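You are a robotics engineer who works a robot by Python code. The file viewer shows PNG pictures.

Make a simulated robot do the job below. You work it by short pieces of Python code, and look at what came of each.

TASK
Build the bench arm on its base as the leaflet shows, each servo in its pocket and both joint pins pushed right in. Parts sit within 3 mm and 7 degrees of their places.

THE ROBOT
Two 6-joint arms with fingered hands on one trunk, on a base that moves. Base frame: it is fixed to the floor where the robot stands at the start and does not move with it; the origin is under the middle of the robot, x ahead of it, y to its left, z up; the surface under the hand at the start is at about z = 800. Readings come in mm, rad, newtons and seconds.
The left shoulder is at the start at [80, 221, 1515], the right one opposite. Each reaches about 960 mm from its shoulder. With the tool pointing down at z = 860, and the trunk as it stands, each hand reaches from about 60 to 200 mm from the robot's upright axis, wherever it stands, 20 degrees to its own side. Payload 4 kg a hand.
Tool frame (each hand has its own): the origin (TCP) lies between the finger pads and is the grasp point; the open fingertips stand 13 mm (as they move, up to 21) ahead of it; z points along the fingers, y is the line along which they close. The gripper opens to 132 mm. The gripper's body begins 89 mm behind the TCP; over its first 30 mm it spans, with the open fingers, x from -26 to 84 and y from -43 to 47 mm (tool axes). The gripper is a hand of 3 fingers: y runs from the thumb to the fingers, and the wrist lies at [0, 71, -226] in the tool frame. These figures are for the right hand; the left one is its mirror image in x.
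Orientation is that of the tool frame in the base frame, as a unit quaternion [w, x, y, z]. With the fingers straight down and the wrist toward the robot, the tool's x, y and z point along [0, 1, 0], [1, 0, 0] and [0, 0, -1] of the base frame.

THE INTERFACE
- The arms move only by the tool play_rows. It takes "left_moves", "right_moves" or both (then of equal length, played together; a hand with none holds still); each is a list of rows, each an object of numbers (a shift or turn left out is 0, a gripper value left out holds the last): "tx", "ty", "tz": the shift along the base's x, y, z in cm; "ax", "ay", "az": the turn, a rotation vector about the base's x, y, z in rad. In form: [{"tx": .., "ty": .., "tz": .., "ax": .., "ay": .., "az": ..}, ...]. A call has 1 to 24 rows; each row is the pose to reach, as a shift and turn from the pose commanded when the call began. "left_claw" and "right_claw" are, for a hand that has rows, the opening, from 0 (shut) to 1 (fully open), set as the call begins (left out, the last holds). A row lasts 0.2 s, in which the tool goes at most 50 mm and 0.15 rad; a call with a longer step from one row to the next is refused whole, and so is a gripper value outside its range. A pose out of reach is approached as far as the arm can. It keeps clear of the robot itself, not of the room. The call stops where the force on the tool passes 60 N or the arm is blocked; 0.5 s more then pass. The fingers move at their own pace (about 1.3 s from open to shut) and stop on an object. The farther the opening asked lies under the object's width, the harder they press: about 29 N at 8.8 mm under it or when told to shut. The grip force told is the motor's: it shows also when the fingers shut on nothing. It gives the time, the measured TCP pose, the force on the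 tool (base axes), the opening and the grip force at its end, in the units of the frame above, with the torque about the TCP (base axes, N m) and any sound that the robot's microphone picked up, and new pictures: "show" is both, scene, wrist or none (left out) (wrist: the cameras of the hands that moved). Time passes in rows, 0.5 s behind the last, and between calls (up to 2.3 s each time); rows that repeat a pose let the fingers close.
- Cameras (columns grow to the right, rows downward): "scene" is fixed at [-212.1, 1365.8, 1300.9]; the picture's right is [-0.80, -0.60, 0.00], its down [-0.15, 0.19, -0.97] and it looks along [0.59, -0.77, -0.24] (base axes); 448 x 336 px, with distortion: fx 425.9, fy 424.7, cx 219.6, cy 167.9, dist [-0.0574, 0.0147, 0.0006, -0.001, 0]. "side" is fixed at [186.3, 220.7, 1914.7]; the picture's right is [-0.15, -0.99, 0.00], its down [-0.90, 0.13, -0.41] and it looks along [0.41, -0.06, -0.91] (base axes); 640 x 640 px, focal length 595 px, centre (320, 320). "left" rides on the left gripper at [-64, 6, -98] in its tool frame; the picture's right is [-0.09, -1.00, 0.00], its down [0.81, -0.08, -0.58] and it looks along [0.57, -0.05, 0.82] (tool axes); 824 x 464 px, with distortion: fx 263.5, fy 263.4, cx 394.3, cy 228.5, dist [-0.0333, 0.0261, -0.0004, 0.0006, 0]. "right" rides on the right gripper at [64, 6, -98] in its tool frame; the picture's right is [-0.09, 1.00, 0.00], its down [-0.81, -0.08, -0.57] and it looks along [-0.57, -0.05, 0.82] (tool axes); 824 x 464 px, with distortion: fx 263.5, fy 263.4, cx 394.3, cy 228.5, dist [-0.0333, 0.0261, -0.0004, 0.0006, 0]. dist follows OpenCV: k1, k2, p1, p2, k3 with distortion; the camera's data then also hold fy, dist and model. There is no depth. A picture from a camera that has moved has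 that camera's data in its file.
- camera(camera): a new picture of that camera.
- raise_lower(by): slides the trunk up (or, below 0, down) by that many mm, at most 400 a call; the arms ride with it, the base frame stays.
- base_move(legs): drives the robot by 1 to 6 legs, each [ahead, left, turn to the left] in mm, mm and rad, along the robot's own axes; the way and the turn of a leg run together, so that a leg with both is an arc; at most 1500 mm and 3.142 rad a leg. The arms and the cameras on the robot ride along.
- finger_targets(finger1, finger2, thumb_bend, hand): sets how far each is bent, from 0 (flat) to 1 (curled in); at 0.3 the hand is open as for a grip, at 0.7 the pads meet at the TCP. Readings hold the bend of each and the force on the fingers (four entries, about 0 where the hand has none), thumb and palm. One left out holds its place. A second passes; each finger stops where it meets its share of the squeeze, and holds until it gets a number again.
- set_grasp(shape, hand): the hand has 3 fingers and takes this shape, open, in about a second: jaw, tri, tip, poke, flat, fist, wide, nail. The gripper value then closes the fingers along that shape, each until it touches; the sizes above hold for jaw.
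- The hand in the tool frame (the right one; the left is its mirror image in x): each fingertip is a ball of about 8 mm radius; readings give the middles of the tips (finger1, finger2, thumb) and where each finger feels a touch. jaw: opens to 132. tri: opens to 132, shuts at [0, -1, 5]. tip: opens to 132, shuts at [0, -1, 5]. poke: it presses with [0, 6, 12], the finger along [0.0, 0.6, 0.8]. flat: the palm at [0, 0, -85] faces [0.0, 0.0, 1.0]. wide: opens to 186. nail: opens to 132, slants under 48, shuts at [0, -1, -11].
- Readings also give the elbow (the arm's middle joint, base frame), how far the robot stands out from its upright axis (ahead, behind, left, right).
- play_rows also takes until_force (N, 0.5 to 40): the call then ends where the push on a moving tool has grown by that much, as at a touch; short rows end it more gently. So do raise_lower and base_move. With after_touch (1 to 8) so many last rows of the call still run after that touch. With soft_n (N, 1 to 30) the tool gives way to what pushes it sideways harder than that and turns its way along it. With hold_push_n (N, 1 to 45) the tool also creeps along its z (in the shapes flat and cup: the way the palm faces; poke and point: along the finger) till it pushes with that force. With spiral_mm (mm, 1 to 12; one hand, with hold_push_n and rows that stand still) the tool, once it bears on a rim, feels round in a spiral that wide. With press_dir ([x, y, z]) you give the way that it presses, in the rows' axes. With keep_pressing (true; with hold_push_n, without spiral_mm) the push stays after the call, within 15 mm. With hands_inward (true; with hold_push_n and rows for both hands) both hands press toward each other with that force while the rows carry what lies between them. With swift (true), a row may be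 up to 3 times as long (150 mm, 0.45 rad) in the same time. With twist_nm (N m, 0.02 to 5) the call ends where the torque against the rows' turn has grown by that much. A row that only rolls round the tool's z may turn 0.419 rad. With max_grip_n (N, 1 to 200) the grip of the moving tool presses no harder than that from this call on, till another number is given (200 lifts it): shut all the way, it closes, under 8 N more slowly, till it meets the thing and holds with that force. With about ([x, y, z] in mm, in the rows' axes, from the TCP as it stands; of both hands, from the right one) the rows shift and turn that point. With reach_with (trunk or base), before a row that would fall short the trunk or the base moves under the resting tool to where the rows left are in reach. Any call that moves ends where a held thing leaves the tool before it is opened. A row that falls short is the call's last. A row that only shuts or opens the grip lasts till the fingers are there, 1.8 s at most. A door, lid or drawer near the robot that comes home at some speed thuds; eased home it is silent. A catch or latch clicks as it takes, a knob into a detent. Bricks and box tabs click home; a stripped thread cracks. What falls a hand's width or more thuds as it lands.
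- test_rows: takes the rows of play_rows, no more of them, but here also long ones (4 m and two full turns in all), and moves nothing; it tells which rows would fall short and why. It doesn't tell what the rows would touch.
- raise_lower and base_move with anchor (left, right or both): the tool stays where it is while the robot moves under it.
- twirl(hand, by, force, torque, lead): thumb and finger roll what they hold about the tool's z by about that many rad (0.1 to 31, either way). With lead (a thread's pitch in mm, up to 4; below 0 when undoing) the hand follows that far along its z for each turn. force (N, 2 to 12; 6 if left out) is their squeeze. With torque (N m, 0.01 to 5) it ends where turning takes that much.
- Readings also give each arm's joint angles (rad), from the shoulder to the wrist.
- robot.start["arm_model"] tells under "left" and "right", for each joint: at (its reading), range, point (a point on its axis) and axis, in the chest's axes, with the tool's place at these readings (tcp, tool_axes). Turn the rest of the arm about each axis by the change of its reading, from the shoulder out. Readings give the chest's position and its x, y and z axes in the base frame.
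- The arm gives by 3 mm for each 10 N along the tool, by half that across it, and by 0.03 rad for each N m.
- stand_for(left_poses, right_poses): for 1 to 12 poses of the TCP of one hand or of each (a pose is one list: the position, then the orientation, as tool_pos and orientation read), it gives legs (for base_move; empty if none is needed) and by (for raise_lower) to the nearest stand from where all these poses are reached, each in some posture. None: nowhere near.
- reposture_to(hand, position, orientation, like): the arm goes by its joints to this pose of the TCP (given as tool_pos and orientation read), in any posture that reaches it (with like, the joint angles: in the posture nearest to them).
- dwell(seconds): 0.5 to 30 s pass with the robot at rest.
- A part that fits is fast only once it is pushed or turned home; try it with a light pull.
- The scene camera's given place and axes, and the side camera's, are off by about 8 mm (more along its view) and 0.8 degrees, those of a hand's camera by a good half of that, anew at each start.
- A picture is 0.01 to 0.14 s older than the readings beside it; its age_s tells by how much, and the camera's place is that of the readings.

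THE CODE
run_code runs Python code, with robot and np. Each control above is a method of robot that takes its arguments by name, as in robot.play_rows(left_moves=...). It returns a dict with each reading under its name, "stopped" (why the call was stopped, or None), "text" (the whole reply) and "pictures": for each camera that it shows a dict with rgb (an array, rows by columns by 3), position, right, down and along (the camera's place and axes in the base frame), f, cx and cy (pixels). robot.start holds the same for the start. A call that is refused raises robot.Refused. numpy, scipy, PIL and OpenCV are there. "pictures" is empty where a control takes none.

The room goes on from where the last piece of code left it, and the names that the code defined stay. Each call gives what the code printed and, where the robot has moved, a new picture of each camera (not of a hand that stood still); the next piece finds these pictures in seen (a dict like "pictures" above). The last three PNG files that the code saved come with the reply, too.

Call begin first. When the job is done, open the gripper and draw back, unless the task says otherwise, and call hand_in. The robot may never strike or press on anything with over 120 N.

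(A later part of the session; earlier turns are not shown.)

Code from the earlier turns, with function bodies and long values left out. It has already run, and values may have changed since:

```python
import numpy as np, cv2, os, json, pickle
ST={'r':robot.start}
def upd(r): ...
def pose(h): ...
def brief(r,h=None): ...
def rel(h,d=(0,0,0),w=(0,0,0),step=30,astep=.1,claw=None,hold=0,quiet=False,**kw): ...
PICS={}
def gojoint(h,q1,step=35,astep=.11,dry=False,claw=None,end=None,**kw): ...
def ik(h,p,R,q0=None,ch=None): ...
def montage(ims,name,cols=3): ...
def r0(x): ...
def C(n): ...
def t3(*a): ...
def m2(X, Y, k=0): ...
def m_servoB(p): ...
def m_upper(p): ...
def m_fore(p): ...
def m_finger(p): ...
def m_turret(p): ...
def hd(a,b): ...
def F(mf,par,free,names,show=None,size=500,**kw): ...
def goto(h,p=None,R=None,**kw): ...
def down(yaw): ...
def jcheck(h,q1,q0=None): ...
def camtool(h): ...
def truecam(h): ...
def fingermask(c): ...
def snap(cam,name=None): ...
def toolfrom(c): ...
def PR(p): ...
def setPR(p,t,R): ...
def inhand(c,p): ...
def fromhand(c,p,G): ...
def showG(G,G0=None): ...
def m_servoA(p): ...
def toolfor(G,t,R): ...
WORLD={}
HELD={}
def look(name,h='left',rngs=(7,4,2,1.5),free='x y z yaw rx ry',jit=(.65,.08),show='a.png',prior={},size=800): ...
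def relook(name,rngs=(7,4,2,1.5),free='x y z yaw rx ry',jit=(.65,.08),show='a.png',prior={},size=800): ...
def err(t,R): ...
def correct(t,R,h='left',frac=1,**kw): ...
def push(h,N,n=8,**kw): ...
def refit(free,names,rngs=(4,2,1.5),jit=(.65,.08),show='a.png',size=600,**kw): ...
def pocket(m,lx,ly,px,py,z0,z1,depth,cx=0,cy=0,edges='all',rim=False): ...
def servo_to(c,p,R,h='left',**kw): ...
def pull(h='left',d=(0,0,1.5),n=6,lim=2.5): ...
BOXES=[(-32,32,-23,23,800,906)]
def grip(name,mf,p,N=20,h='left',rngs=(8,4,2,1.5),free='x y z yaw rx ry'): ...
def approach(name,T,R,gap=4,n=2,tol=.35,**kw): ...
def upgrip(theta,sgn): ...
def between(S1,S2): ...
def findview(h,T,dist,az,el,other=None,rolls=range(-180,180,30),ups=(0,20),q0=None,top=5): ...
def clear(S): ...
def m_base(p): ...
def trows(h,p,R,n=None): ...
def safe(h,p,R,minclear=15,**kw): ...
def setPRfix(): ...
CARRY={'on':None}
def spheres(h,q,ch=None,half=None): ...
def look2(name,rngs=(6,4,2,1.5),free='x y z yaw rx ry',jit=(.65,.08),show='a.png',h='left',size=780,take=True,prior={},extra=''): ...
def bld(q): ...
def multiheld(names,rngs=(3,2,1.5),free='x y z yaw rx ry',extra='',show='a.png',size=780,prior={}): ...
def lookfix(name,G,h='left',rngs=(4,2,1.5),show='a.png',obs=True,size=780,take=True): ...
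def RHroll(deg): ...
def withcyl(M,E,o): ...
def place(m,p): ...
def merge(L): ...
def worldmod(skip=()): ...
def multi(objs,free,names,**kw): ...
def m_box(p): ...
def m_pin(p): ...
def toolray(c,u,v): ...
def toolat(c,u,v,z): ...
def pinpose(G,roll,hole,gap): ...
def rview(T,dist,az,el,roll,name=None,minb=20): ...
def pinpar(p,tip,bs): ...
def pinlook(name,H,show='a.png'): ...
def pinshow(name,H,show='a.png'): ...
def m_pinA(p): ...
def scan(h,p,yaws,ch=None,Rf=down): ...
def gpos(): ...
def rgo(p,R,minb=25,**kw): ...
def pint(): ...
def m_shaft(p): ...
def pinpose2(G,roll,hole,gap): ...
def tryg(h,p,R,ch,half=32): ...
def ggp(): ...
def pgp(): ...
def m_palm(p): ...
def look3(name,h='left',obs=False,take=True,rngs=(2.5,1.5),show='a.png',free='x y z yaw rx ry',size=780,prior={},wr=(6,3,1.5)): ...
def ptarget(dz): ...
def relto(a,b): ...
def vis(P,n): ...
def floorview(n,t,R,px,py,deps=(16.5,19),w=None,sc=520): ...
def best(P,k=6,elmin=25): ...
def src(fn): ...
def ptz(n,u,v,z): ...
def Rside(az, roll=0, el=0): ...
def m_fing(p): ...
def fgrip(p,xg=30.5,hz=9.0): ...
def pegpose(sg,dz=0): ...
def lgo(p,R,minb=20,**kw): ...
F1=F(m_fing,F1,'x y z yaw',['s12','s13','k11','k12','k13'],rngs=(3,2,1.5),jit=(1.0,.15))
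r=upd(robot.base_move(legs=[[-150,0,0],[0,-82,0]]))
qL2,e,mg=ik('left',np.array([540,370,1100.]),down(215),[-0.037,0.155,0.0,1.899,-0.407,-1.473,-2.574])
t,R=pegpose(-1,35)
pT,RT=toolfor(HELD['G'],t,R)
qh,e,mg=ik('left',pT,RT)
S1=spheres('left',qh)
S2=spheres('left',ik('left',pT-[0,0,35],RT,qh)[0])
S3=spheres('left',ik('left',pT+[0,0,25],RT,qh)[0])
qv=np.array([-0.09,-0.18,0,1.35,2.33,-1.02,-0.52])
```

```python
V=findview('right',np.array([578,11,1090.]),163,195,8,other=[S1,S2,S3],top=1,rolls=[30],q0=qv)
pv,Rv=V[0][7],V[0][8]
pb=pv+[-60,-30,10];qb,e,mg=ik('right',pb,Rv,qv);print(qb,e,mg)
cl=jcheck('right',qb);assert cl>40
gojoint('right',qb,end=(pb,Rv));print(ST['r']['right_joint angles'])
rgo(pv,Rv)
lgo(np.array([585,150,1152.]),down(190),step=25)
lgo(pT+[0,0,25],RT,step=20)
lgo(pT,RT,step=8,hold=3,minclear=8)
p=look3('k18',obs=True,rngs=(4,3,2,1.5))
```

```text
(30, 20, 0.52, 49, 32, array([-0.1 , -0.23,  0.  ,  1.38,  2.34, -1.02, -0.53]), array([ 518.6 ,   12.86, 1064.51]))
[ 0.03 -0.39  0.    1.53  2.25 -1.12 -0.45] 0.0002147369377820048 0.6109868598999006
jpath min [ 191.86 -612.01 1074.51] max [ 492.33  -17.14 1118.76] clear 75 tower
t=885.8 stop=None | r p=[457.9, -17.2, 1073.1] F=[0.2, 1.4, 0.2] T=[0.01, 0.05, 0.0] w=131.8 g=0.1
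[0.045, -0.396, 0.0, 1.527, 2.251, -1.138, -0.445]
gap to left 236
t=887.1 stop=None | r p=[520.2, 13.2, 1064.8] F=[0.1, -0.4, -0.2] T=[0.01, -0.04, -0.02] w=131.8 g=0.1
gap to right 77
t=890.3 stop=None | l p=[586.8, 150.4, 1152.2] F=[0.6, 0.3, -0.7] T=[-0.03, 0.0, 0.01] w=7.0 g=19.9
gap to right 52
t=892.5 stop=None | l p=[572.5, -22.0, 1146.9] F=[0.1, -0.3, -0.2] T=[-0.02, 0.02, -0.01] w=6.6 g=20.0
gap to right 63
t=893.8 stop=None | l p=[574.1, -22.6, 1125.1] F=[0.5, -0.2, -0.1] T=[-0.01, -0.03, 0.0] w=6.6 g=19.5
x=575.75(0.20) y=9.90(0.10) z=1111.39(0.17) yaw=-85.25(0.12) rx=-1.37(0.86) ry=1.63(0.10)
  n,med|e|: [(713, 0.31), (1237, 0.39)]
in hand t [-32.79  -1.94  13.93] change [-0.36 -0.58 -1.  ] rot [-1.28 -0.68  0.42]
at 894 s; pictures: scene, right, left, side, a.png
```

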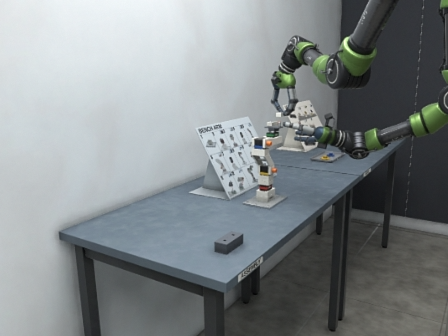

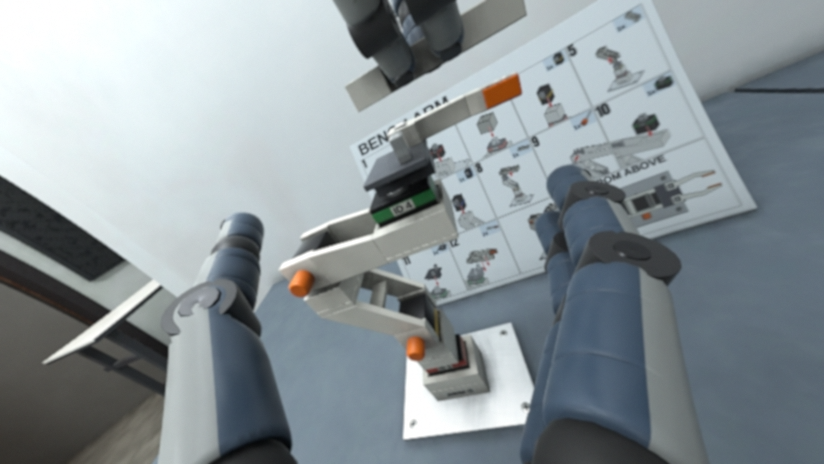

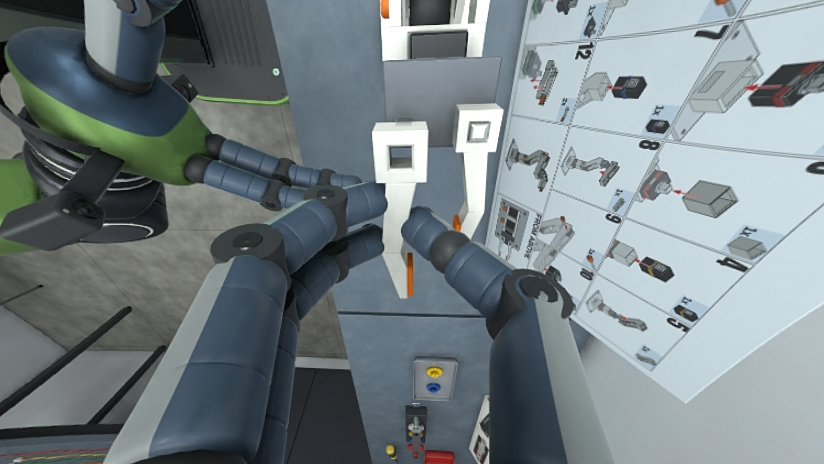

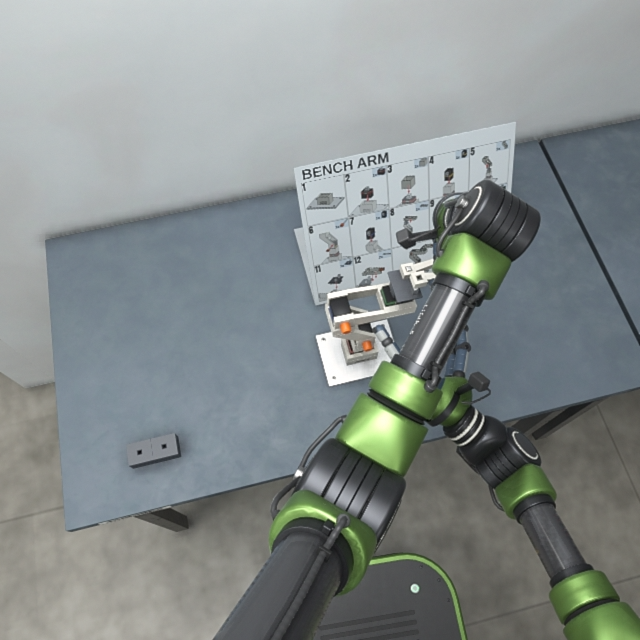

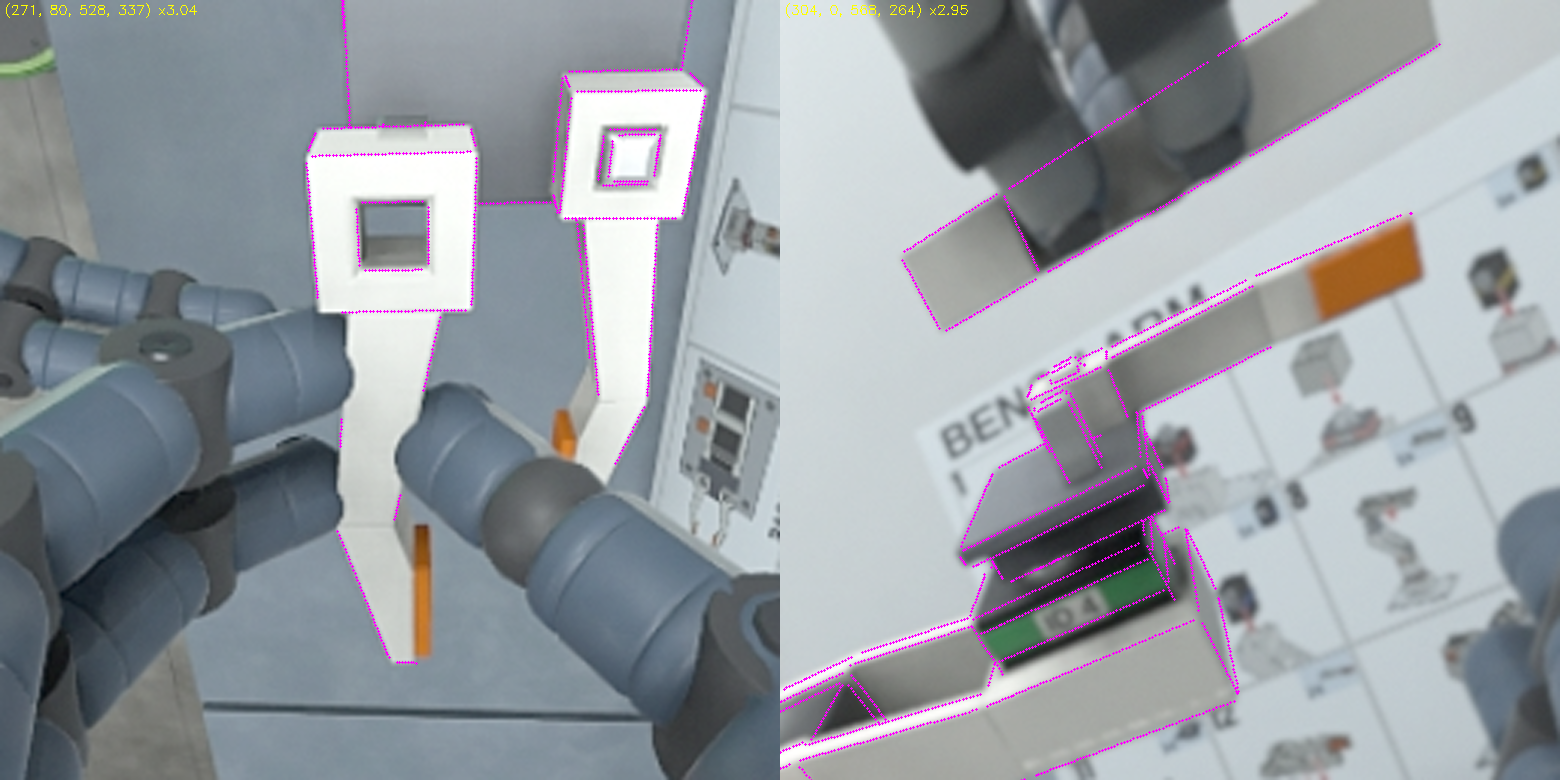

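```python
refit({'PA':'x y z yaw rx ry','F2':'x y z yaw rx ry'},['k10','k10o','k18','k18o'],rngs=(2,1.5),show=None)
p=look3('k18',obs=True,take=False,rngs=(2,1.5),show=None)
t,R=pegpose(-1,20.5);print(t)
correct(t,R,hold=3)
p=look3('k19',obs=True,rngs=(3,2,1.5));e=err(t,R)
```

```text
PA.x=593.36(0.10) PA.y=21.46(0.08) PA.z=1058.37(0.10) PA.yaw=-85.15(0.14) PA.rx=0.07(0.16) PA.ry=1.24(0.23) F2.x=612.20(0.11) F2.y=13.98(0.09) F2.z=1074.75(0.11) F2.yaw=-85.19(0.12) F2.rx=1.11(0.40) F2.ry=3.80(0.18)
  n,med|e|: [(600, 0.26), (1148, 0.42), (579, 0.31), (1145, 0.4)]
x=575.79(0.20) y=9.88(0.10) z=1111.36(0.17) yaw=-85.22(0.12) rx=-1.33(0.86) ry=1.64(0.10)
  n,med|e|: [(713, 0.27), (1234, 0.4)]
in hand t [-32.78  -1.94  13.96] change [ 0.01 -0.01  0.02] rot [ 0.04 -0.02  0.  ]
[ 576.14   10.13 1094.76]
  to target: world [  0.35   0.25 -16.6 ] assembly XYZ [ -0.22   0.37 -16.6 ] rot deg (assembly) [ 1.4  -0.41  0.04]
t=895.1 stop=None | l p=[574.0, -22.1, 1108.4] F=[0.1, -0.5, -0.2] T=[0.0, 0.0, 0.01] w=6.6 g=19.4
x=575.87(0.11) y=10.33(0.08) z=1094.75(0.09) yaw=-85.54(0.12) rx=-2.91(0.36) ry=0.91(0.09)
  n,med|e|: [(724, 0.34), (1283, 0.42)]
in hand t [-32.47  -1.38  14.66] change [0.31 0.57 0.71] rot [-2.8   0.86  0.04]
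  to target: world [ 0.27 -0.2   0.01] assembly XYZ [0.22 0.25 0.01] rot deg (assembly) [2.98 0.32 0.33]
at 895 s; pictures: scene, left, side, a.png
```

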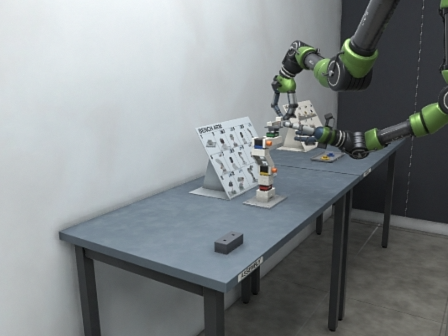

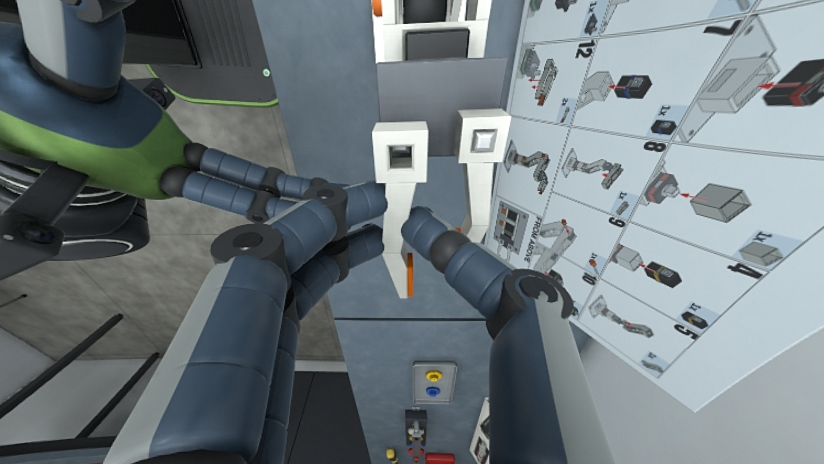

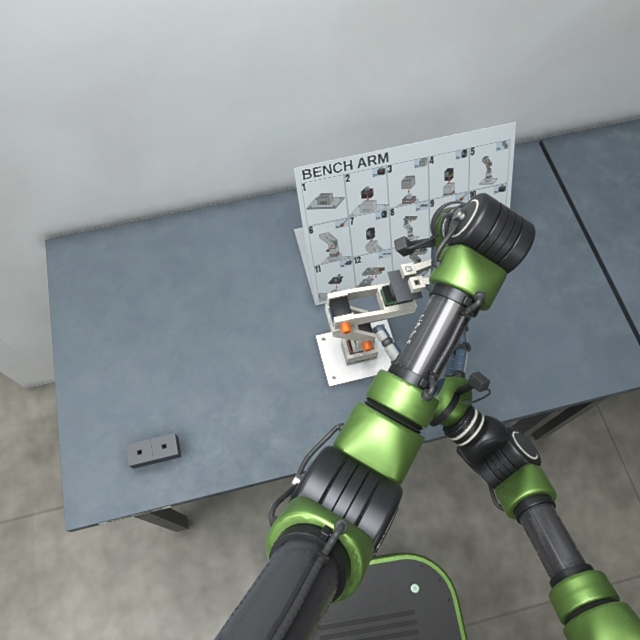

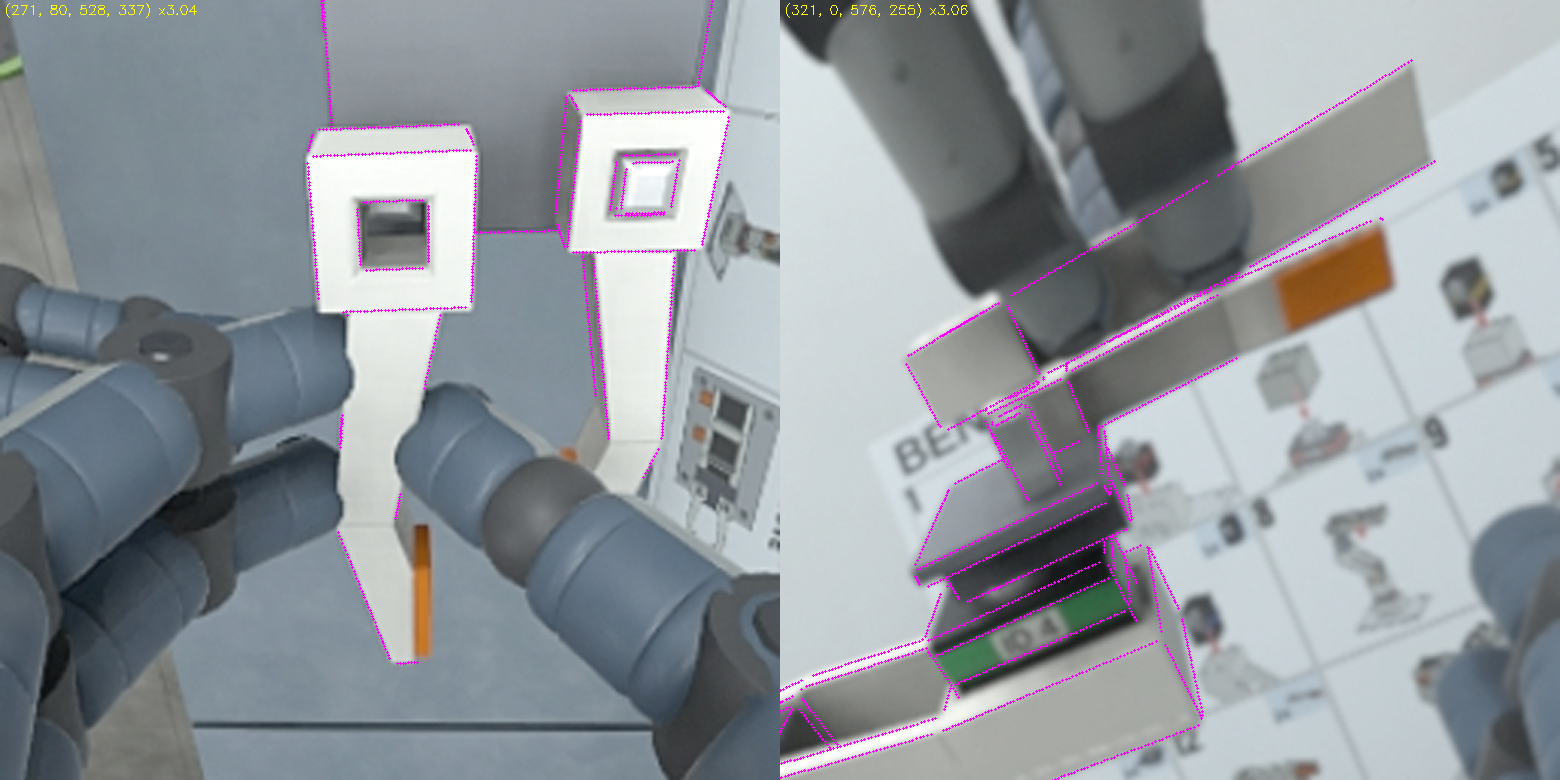

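```python
correct(t,R,frac=.55,hold=2)
p=look3('k20',obs=True,rngs=(2,1.5),show=None);e=err(t,R)
d=e[0].copy();d[2]=-12;d[:2]=np.clip(d[:2],-.7,.7)
r=rel('left',d,step=.8,until_force=3,hold=2);print(r.get('heard'))
p=look3('k21',obs=True,rngs=(3,2,1.5));t,R=pegpose(-1,0);e=err(t,R)
```

```text
to target: world [ 0.27 -0.2   0.01] assembly XYZ [0.22 0.25 0.01] rot deg (assembly) [2.98 0.32 0.33]
t=896.0 stop=None | l p=[573.3, -22.6, 1107.0] F=[-0.4, -0.1, -0.4] T=[0.04, -0.01, 0.02] w=6.6 g=19.5
x=575.52(0.14) y=9.02(0.08) z=1093.95(0.14) yaw=-85.07(0.12) rx=0.63(0.60) ry=1.30(0.11)
  n,med|e|: [(706, 0.33), (1253, 0.46)]
in hand t [-32.45  -1.6   14.97] change [ 0.02 -0.22  0.31] rot [ 0.58 -0.16  0.17]
  to target: world [0.62 1.11 0.81] assembly XYZ [-1.05  0.71  0.81] rot deg (assembly) [-0.56 -0.06 -0.07]
t=899.8 stop=None | l p=[575.8, -22.7, 1096.2] F=[-1.0, -0.6, 0.3] T=[0.02, 0.01, 0.0] w=6.7 g=20.1
None
x=576.29(0.15) y=9.79(0.08) z=1083.18(0.13) yaw=-84.49(0.12) rx=1.08(0.61) ry=2.11(0.11)
  n,med|e|: [(702, 0.44), (1121, 0.39)]
in hand t [-32.73  -1.28  13.77] change [-0.28  0.31 -1.2 ] rot [ 0.21 -0.81 -0.56]
  to target: world [-0.17  0.79 -8.91] assembly XYZ [-0.8  -0.1  -8.91] rot deg (assembly) [-1.01 -0.87 -0.63]
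at 900 s; pictures: scene, left, side, a.png
```

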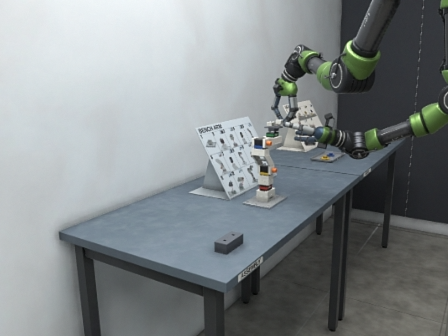

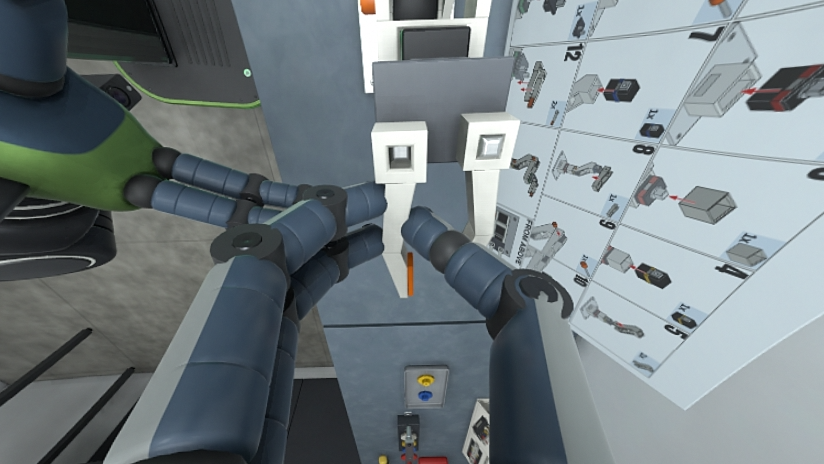

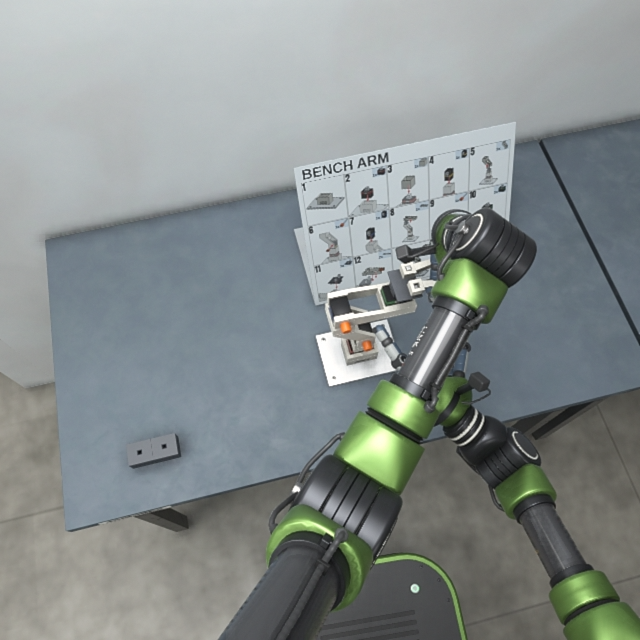

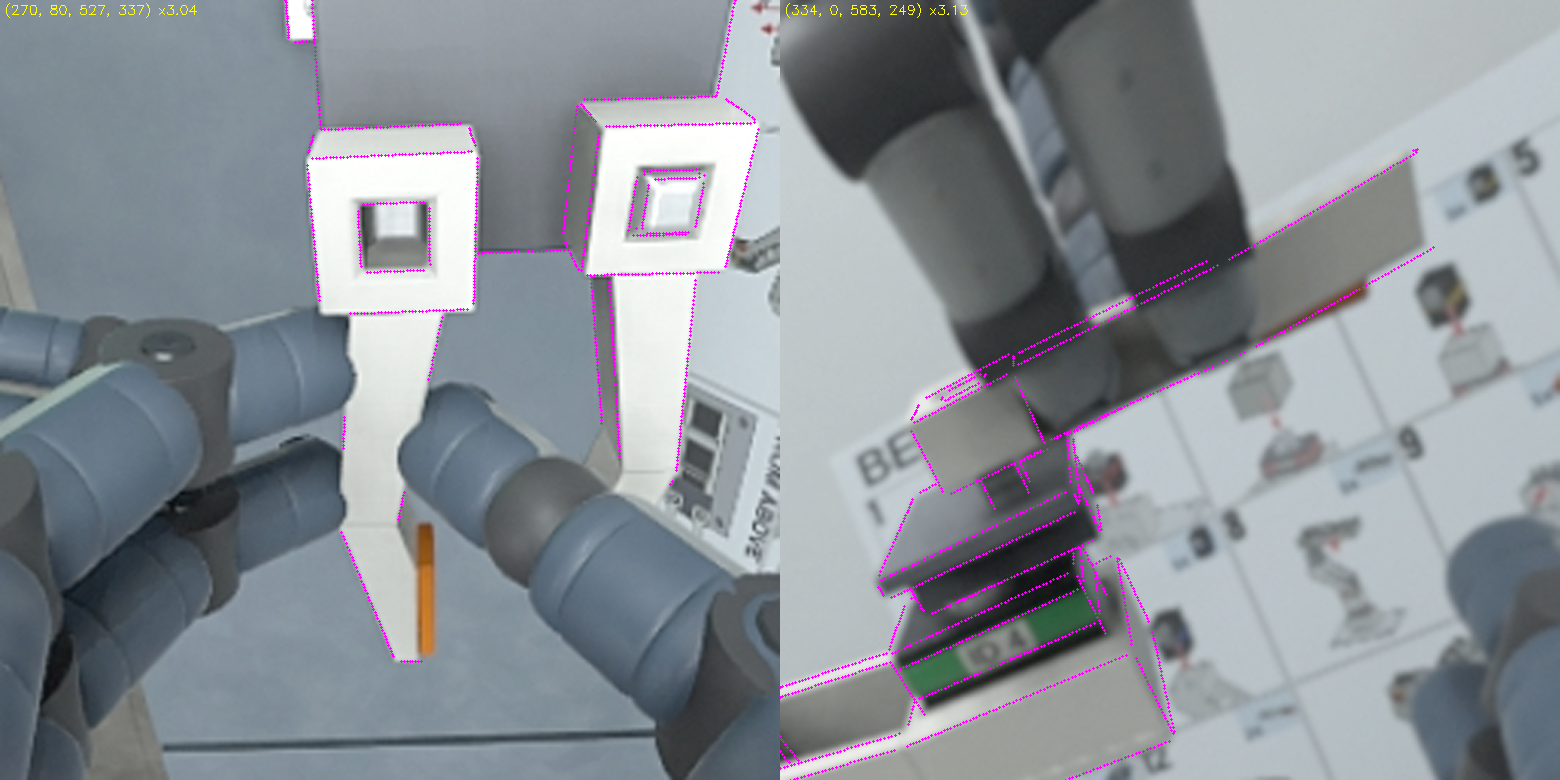

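```python
r=rel('left',(-.6,.5,-9.6),step=.6,until_force=3,hold=2);print(r.get('heard'))
p=look3('k22',obs=True,rngs=(3,2,1.5));t,R=pegpose(-1,0);e=err(t,R)
r=rel('left',hold=4);print(r['left_mean force'],r['left_finger forces'])
```

```text
t=903.8 stop=None | l p=[573.9, -21.4, 1085.9] F=[0.7, -0.2, 0.2] T=[0.03, 0.01, -0.01] w=6.6 g=20.0
None
x=576.52(0.16) y=10.75(0.09) z=1075.04(0.15) yaw=-84.40(0.11) rx=4.79(0.70) ry=2.65(0.13)
  n,med|e|: [(736, 0.35), (1126, 0.45)]
in hand t [-33.06  -1.99  13.07] change [-0.33 -0.7  -0.69] rot [ 3.68 -1.07 -0.02]
  to target: world [-0.4  -0.18 -0.77] assembly XYZ [ 0.14 -0.41 -0.77] rot deg (assembly) [-4.71 -1.44 -0.59]
t=904.9 stop=None | l p=[574.0, -21.5, 1086.0] F=[-0.2, -0.2, 0.6] T=[0.02, 0.03, 0.01] w=6.6 g=19.8
[-0.6, -0.14, 0.43] [10.3, 9.3, 0.1, 0.0, 19.1, 0.0]
at 905 s; pictures: scene, left, side, a.png
```

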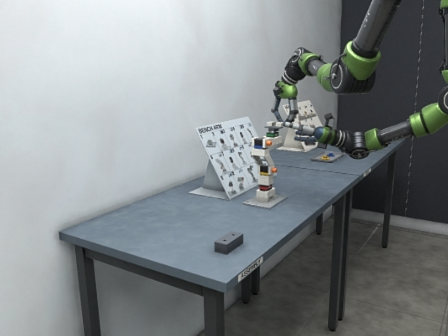

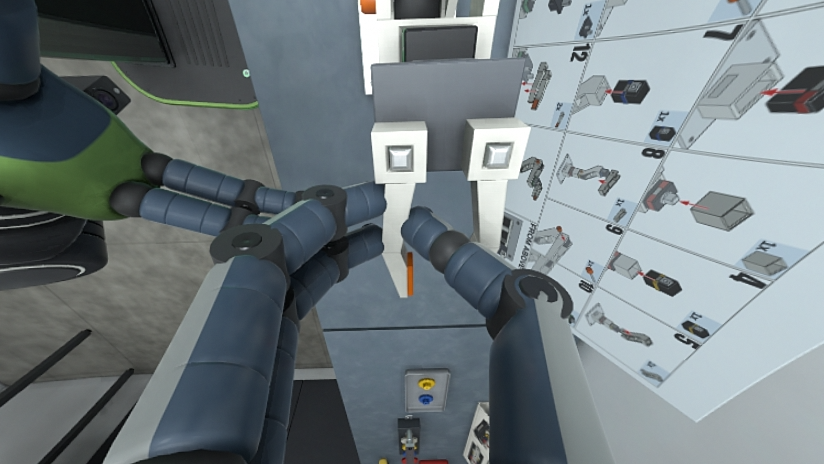

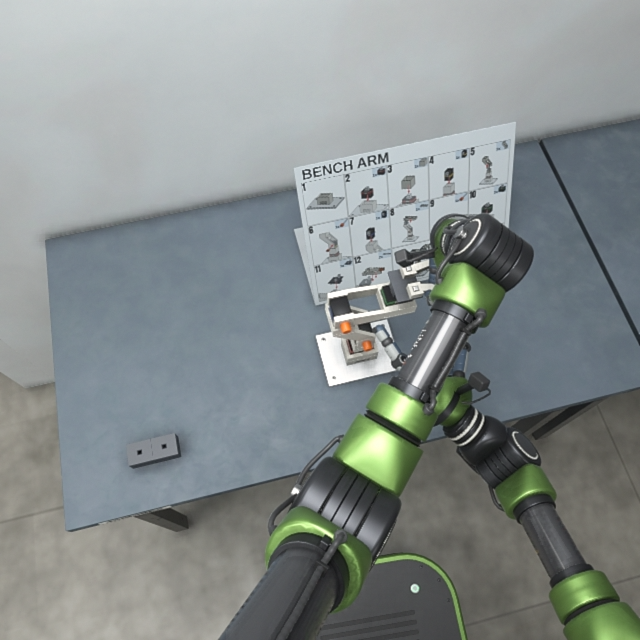

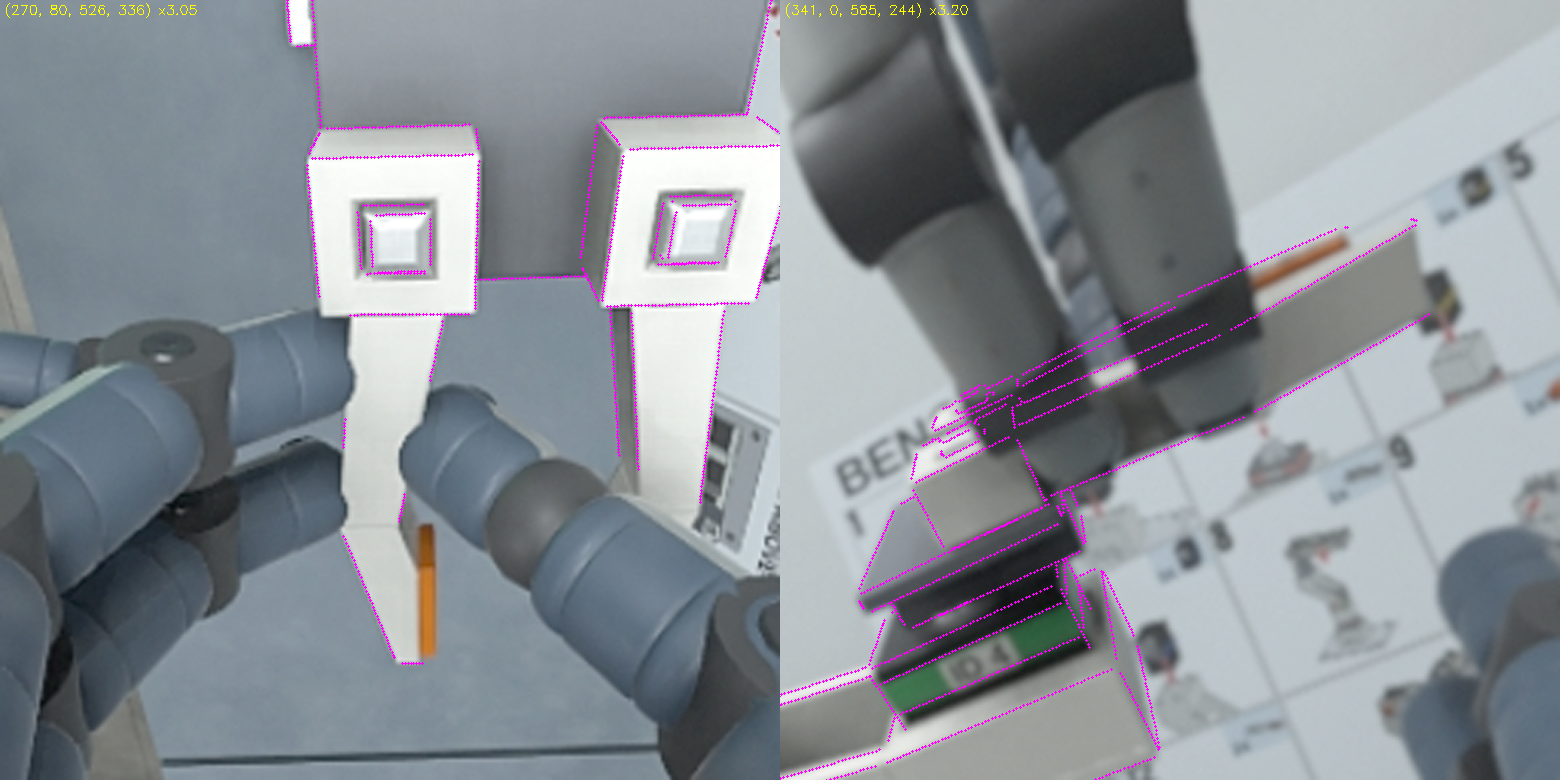

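```python
r=rel('left',(0,0,-.8),step=.4,until_force=2.5,hold=2)
r=rel('left',claw=.135,hold=5);print(r.get('heard'),r['left_fingertips'],r['left_finger forces'])
CARRY['on']=None
r=rel('left',(0,0,14),step=2,until_force=2.5)
r=rel('left',(0,0,18),step=5,hold=2)
snap('left','k23');snap('right','k23o')
q=dict(HELD['p']);q.update(rx=1);WORLD['F1']=(m_fing,q)
refit({'F1':'x y z yaw rx ry','F2':'x y z yaw rx ry','PA':'x y z yaw rx ry'},['k23','k23o'],rngs=(4,2,1.5),size=780)
relto('F1','PA');relto('F2','PA');relto('PA','GR')
BOXES.append((56,150,-32,-4,1066,1093))
```

```text
t=905.9 stop=None | l p=[573.4, -21.6, 1084.7] F=[-0.5, -0.3, 0.8] T=[0.03, 0.01, 0.04] w=6.6 g=20.6
t=907.9 stop=None | l p=[572.9, -21.4, 1084.4] F=[-0.4, 0.9, -0.3] T=[0.0, 0.01, 0.01] w=18.7 g=0.1
None [[-11.9, 15.9, 5.2], [11.6, 17.7, 4.9], [-0.1, -18.4, 4.3]] [0.0, 0.0, 0.1, 0.0, 0.1, 0.1]
t=909.9 stop=None | l p=[574.0, -22.3, 1099.8] F=[-0.2, -0.8, -0.3] T=[0.0, 0.02, 0.01] w=18.7 g=0.1
t=911.1 stop=None | l p=[573.3, -21.4, 1117.6] F=[0.2, -0.6, -0.5] T=[0.02, 0.02, -0.01] w=18.7 g=0.1
F1.x=576.67(0.15) F1.y=10.39(0.12) F1.z=1074.82(0.13) F1.yaw=-84.37(0.14) F1.rx=4.52(0.48) F1.ry=4.04(0.11) F2.x=614.27(0.35) F2.y=13.87(0.14) F2.z=1074.82(0.21) F2.yaw=-84.06(0.25) F2.rx=12.00(1.41) F2.ry=5.23(0.27) PA.x=594.36(0.14) PA.y=21.73(0.10) PA.z=1058.99(0.17) PA.yaw=-84.08(0.21) PA.rx=2.70(0.30) PA.ry=0.21(0.27)
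  n,med|e|: [(685, 0.28), (1213, 0.39)]
F1 in PA [  9.39 -17.99  16.73] [ 1.82  3.8  -0.52]
F2 in PA [ 9.81 19.72 14.95] [ 9.29  4.99 -0.62]
PA in GR [ 9.48  1.79 39.  ] [ 2.69 -0.36  1.16]
at 911 s; pictures: scene, left, side, a.png
```

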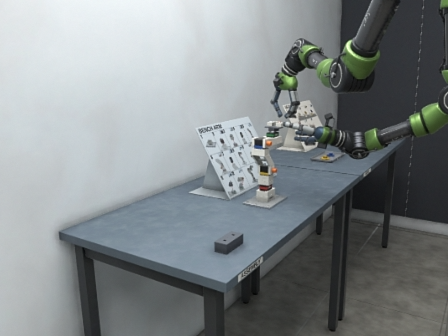

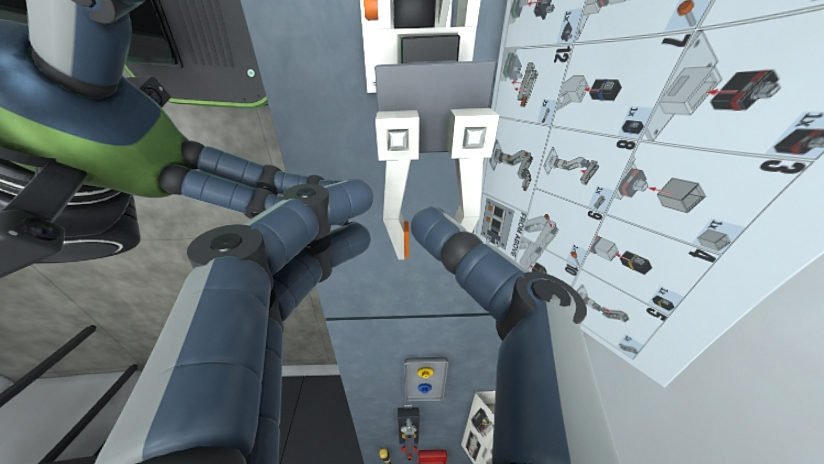

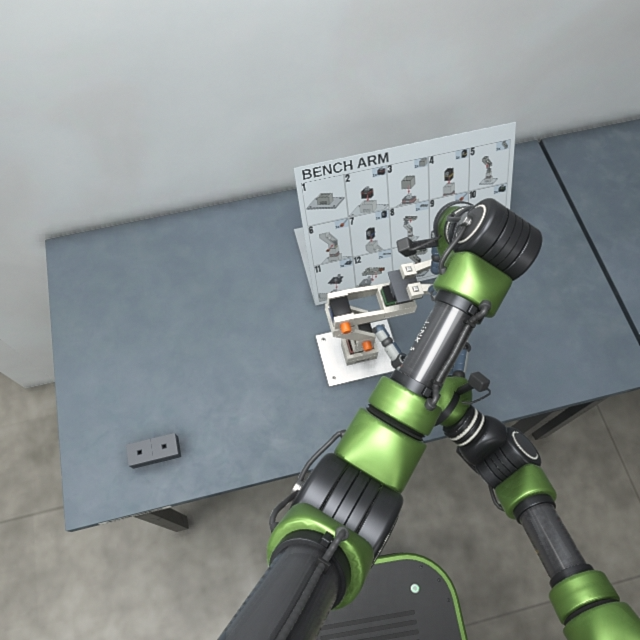

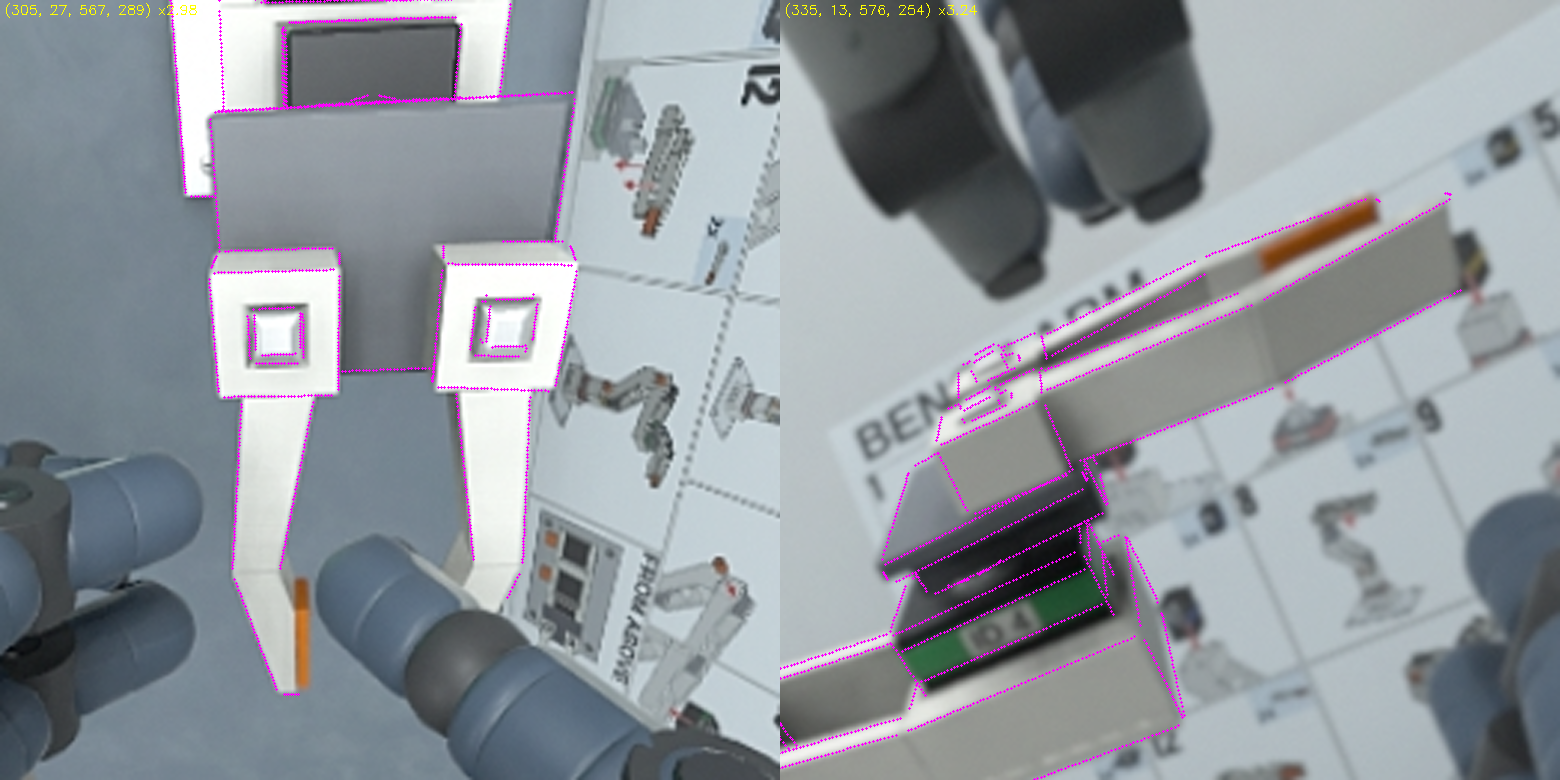

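```python
def resetfit():
    WORLD['PA'][1].update(x=593.36,y=21.46,z=1058.4,yaw=-85.1,rx=0.1,ry=1.2)
    WORLD['F2'][1].update(x=612.2,y=13.98,z=1074.75,yaw=-85.2,rx=1,ry=3.9)
    WORLD['F1'][1].update(x=576.2,y=10.4,z=1074.75,yaw=-84.6,rx=0,ry=3.9)
resetfit()
rel('left',(0,0,15),step=8)
lgo(np.array([594,-35,1140.]),down(185),step=10,claw=.8,hold=5)
snap('left','k24')
lgo(np.array([590,110,1150.]),down(190),step=20)
lgo(np.array([583,160,1125.]),down(190),step=20,hold=3)
snap('left','k25')
SL=spheres('left',ST['r']['left_joint angles'])
for az,el,d in((262,8,215),(270,5,230),(240,25,200)):
    print(az,el);V=findview('right',np.array([595,0,1075.]),d,az,el,other=[SL],top=2,rolls=range(-60,91,30))
montage([PICS['k24']['rgb'],PICS['k25']['rgb']],'a.png',cols=2)
```

```text
t=912.0 stop=None | l p=[575.1, -21.0, 1131.9] F=[0.3, -0.4, -0.8] T=[0.01, 0.01, -0.03] w=18.7 g=0.0
gap to right 70
t=913.6 stop=None | l p=[593.4, -36.1, 1139.8] F=[0.2, -0.5, -0.1] T=[0.02, 0.01, 0.01] w=106.1 g=0.1
gap to right 31
t=915.7 stop=None | l p=[588.3, 110.8, 1149.5] F=[0.0, -0.5, 0.4] T=[-0.02, -0.02, 0.03] w=106.1 g=0.1
gap to right 33
t=917.0 stop=None | l p=[583.0, 159.4, 1125.6] F=[0.6, -1.0, -0.3] T=[0.0, -0.02, 0.01] w=106.1 g=0.0
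262 8
(90, 0, 0.4, 54, 191, array([ 0.43,  0.18,  0.  ,  1.03,  2.17, -1.61,  0.96]), array([ 583.98,  -97.38, 1087.04]))
(90, 20, 0.08, 56, 193, array([ 0.48,  0.32,  0.  ,  0.85,  2.04, -1.93,  1.15]), array([ 543.59,  -97.81, 1087.89]))
270 5
(90, 0, 0.17, 61, 212, array([ 0.46,  0.41,  0.  ,  0.64,  2.13, -1.83,  0.93]), array([ 597.64, -113.4 , 1083.2 ]))
240 25
(90, 20, 0.71, 45, 129, array([ 0.38, -0.14,  0.  ,  1.69,  1.85, -1.3 ,  1.27]), array([ 521.64,  -52.46, 1111.4 ]))
(90, 0, 0.86, 32, 143, array([ 0.25, -0.2 ,  0.  ,  1.7 ,  2.01, -0.95,  0.89]), array([ 559.  ,  -67.63, 1108.82]))
at 917 s; pictures: scene, left, side, a.png
```

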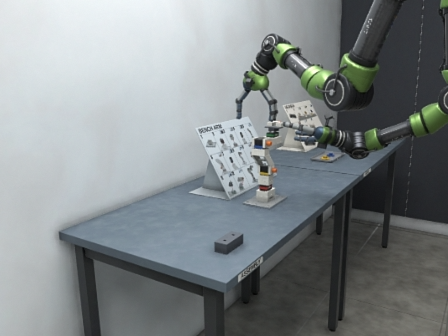

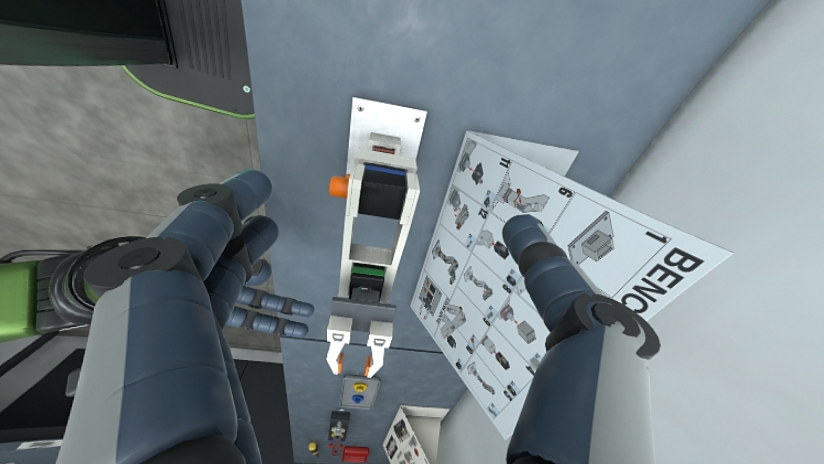

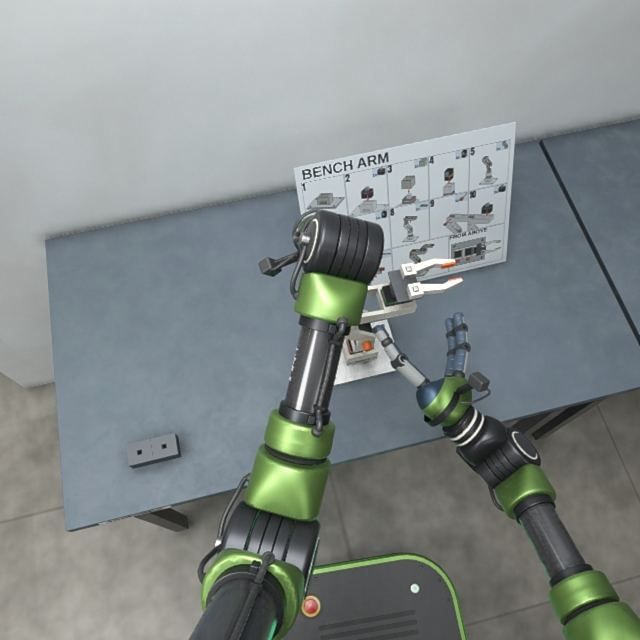

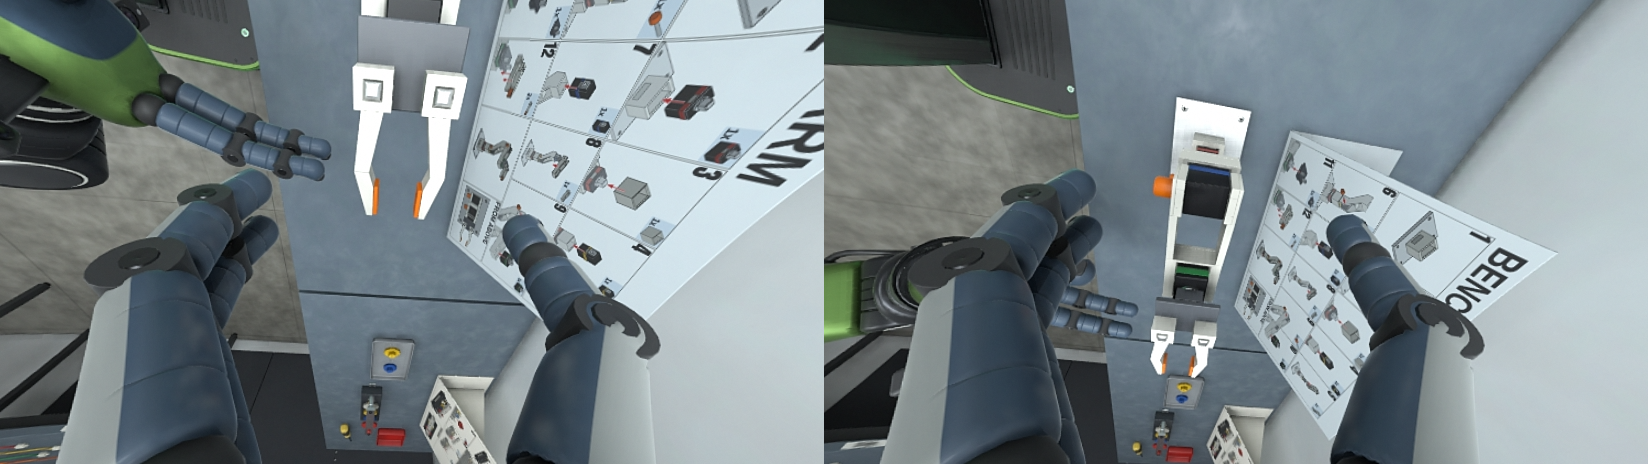

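```python
pr,Rr=pose('right')
rgo(pr+[-45,-25,5],Rr)
V=findview('right',np.array([595,0,1075.]),215,240,22,other=[SL],top=1,rolls=[90],ups=(20,))
rgo(V[0][7],V[0][8],minclear=30);snap('right','k26o')
V=findview('right',np.array([595,0,1075.]),220,262,8,other=[SL],top=1,rolls=[90],ups=(0,))
rgo(V[0][7],V[0][8],minclear=30);snap('right','k27o')
resetfit()
refit({'F1':'x y z yaw rx ry','F2':'x y z yaw rx ry','PA':'x y z yaw rx ry','GR':'x y z yaw rx ry'},['k24','k25','k23','k23o','k26o','k27o'],rngs=(2.5,2,1.5),size=600)
relto('F1','PA');relto('F2','PA');relto('PA','GR');relto('GR','FA')
```

```text
gap to left 45
t=918.1 stop=None | r p=[474.5, -11.4, 1070.0] F=[0.8, -0.1, 0.3] T=[0.03, -0.02, -0.01] w=131.8 g=0.1
(90, 20, 0.65, 54, 145, array([ 0.43, -0.15,  0.  ,  1.66,  1.9 , -1.36,  1.25]), array([ 513.79,  -66.05, 1112.67]))
gap to left 82
t=921.7 stop=None | r p=[514.5, -67.7, 1113.6] F=[0.5, -0.2, -0.4] T=[0.02, 0.02, 0.02] w=131.8 g=0.0
(90, 0, 0.39, 56, 196, array([ 0.44,  0.19,  0.  ,  1.02,  2.16, -1.62,  0.96]), array([ 583.29, -102.28, 1087.73]))
gap to left 153
t=923.2 stop=None | r p=[580.6, -100.4, 1088.4] F=[1.2, 0.7, 0.1] T=[0.03, -0.01, 0.0] w=131.8 g=0.1
F1.x=576.07(0.10) F1.y=10.70(0.10) F1.z=1074.57(0.11) F1.yaw=-84.44(0.09) F1.rx=2.42(0.33) F1.ry=4.01(0.10) F2.x=612.39(0.12) F2.y=13.95(0.10) F2.z=1074.84(0.12) F2.yaw=-85.01(0.12) F2.rx=2.88(0.42) F2.ry=4.31(0.15) PA.x=593.68(0.12) PA.y=21.95(0.10) PA.z=1058.22(0.11) PA.yaw=-84.99(0.14) PA.rx=1.29(0.21) PA.ry=1.94(0.19) GR.x=593.12(0.34) GR.y=31.89(0.28) GR.z=1020.11(0.19) GR.yaw=-85.20(0.31) GR.rx=2.21(0.63) GR.ry=0.45(0.46)
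  n,med|e|: [(482, 0.2), (763, 0.27), (743, 0.27), (1234, 0.4), (760, 0.28), (565, 0.5)]
F1 in PA [  9.11 -18.14  17.08] [1.1  2.09 0.48]
F2 in PA [ 9.04 18.32 16.52] [ 1.59  2.37 -0.1 ]
PA in GR [ 9.66  1.2  38.17] [-0.92  1.5   0.17]
GR in FA [ 94.34   1.19 -10.25] [2.21 0.19 0.48]
at 923 s; pictures: scene, right, side, a.png
```

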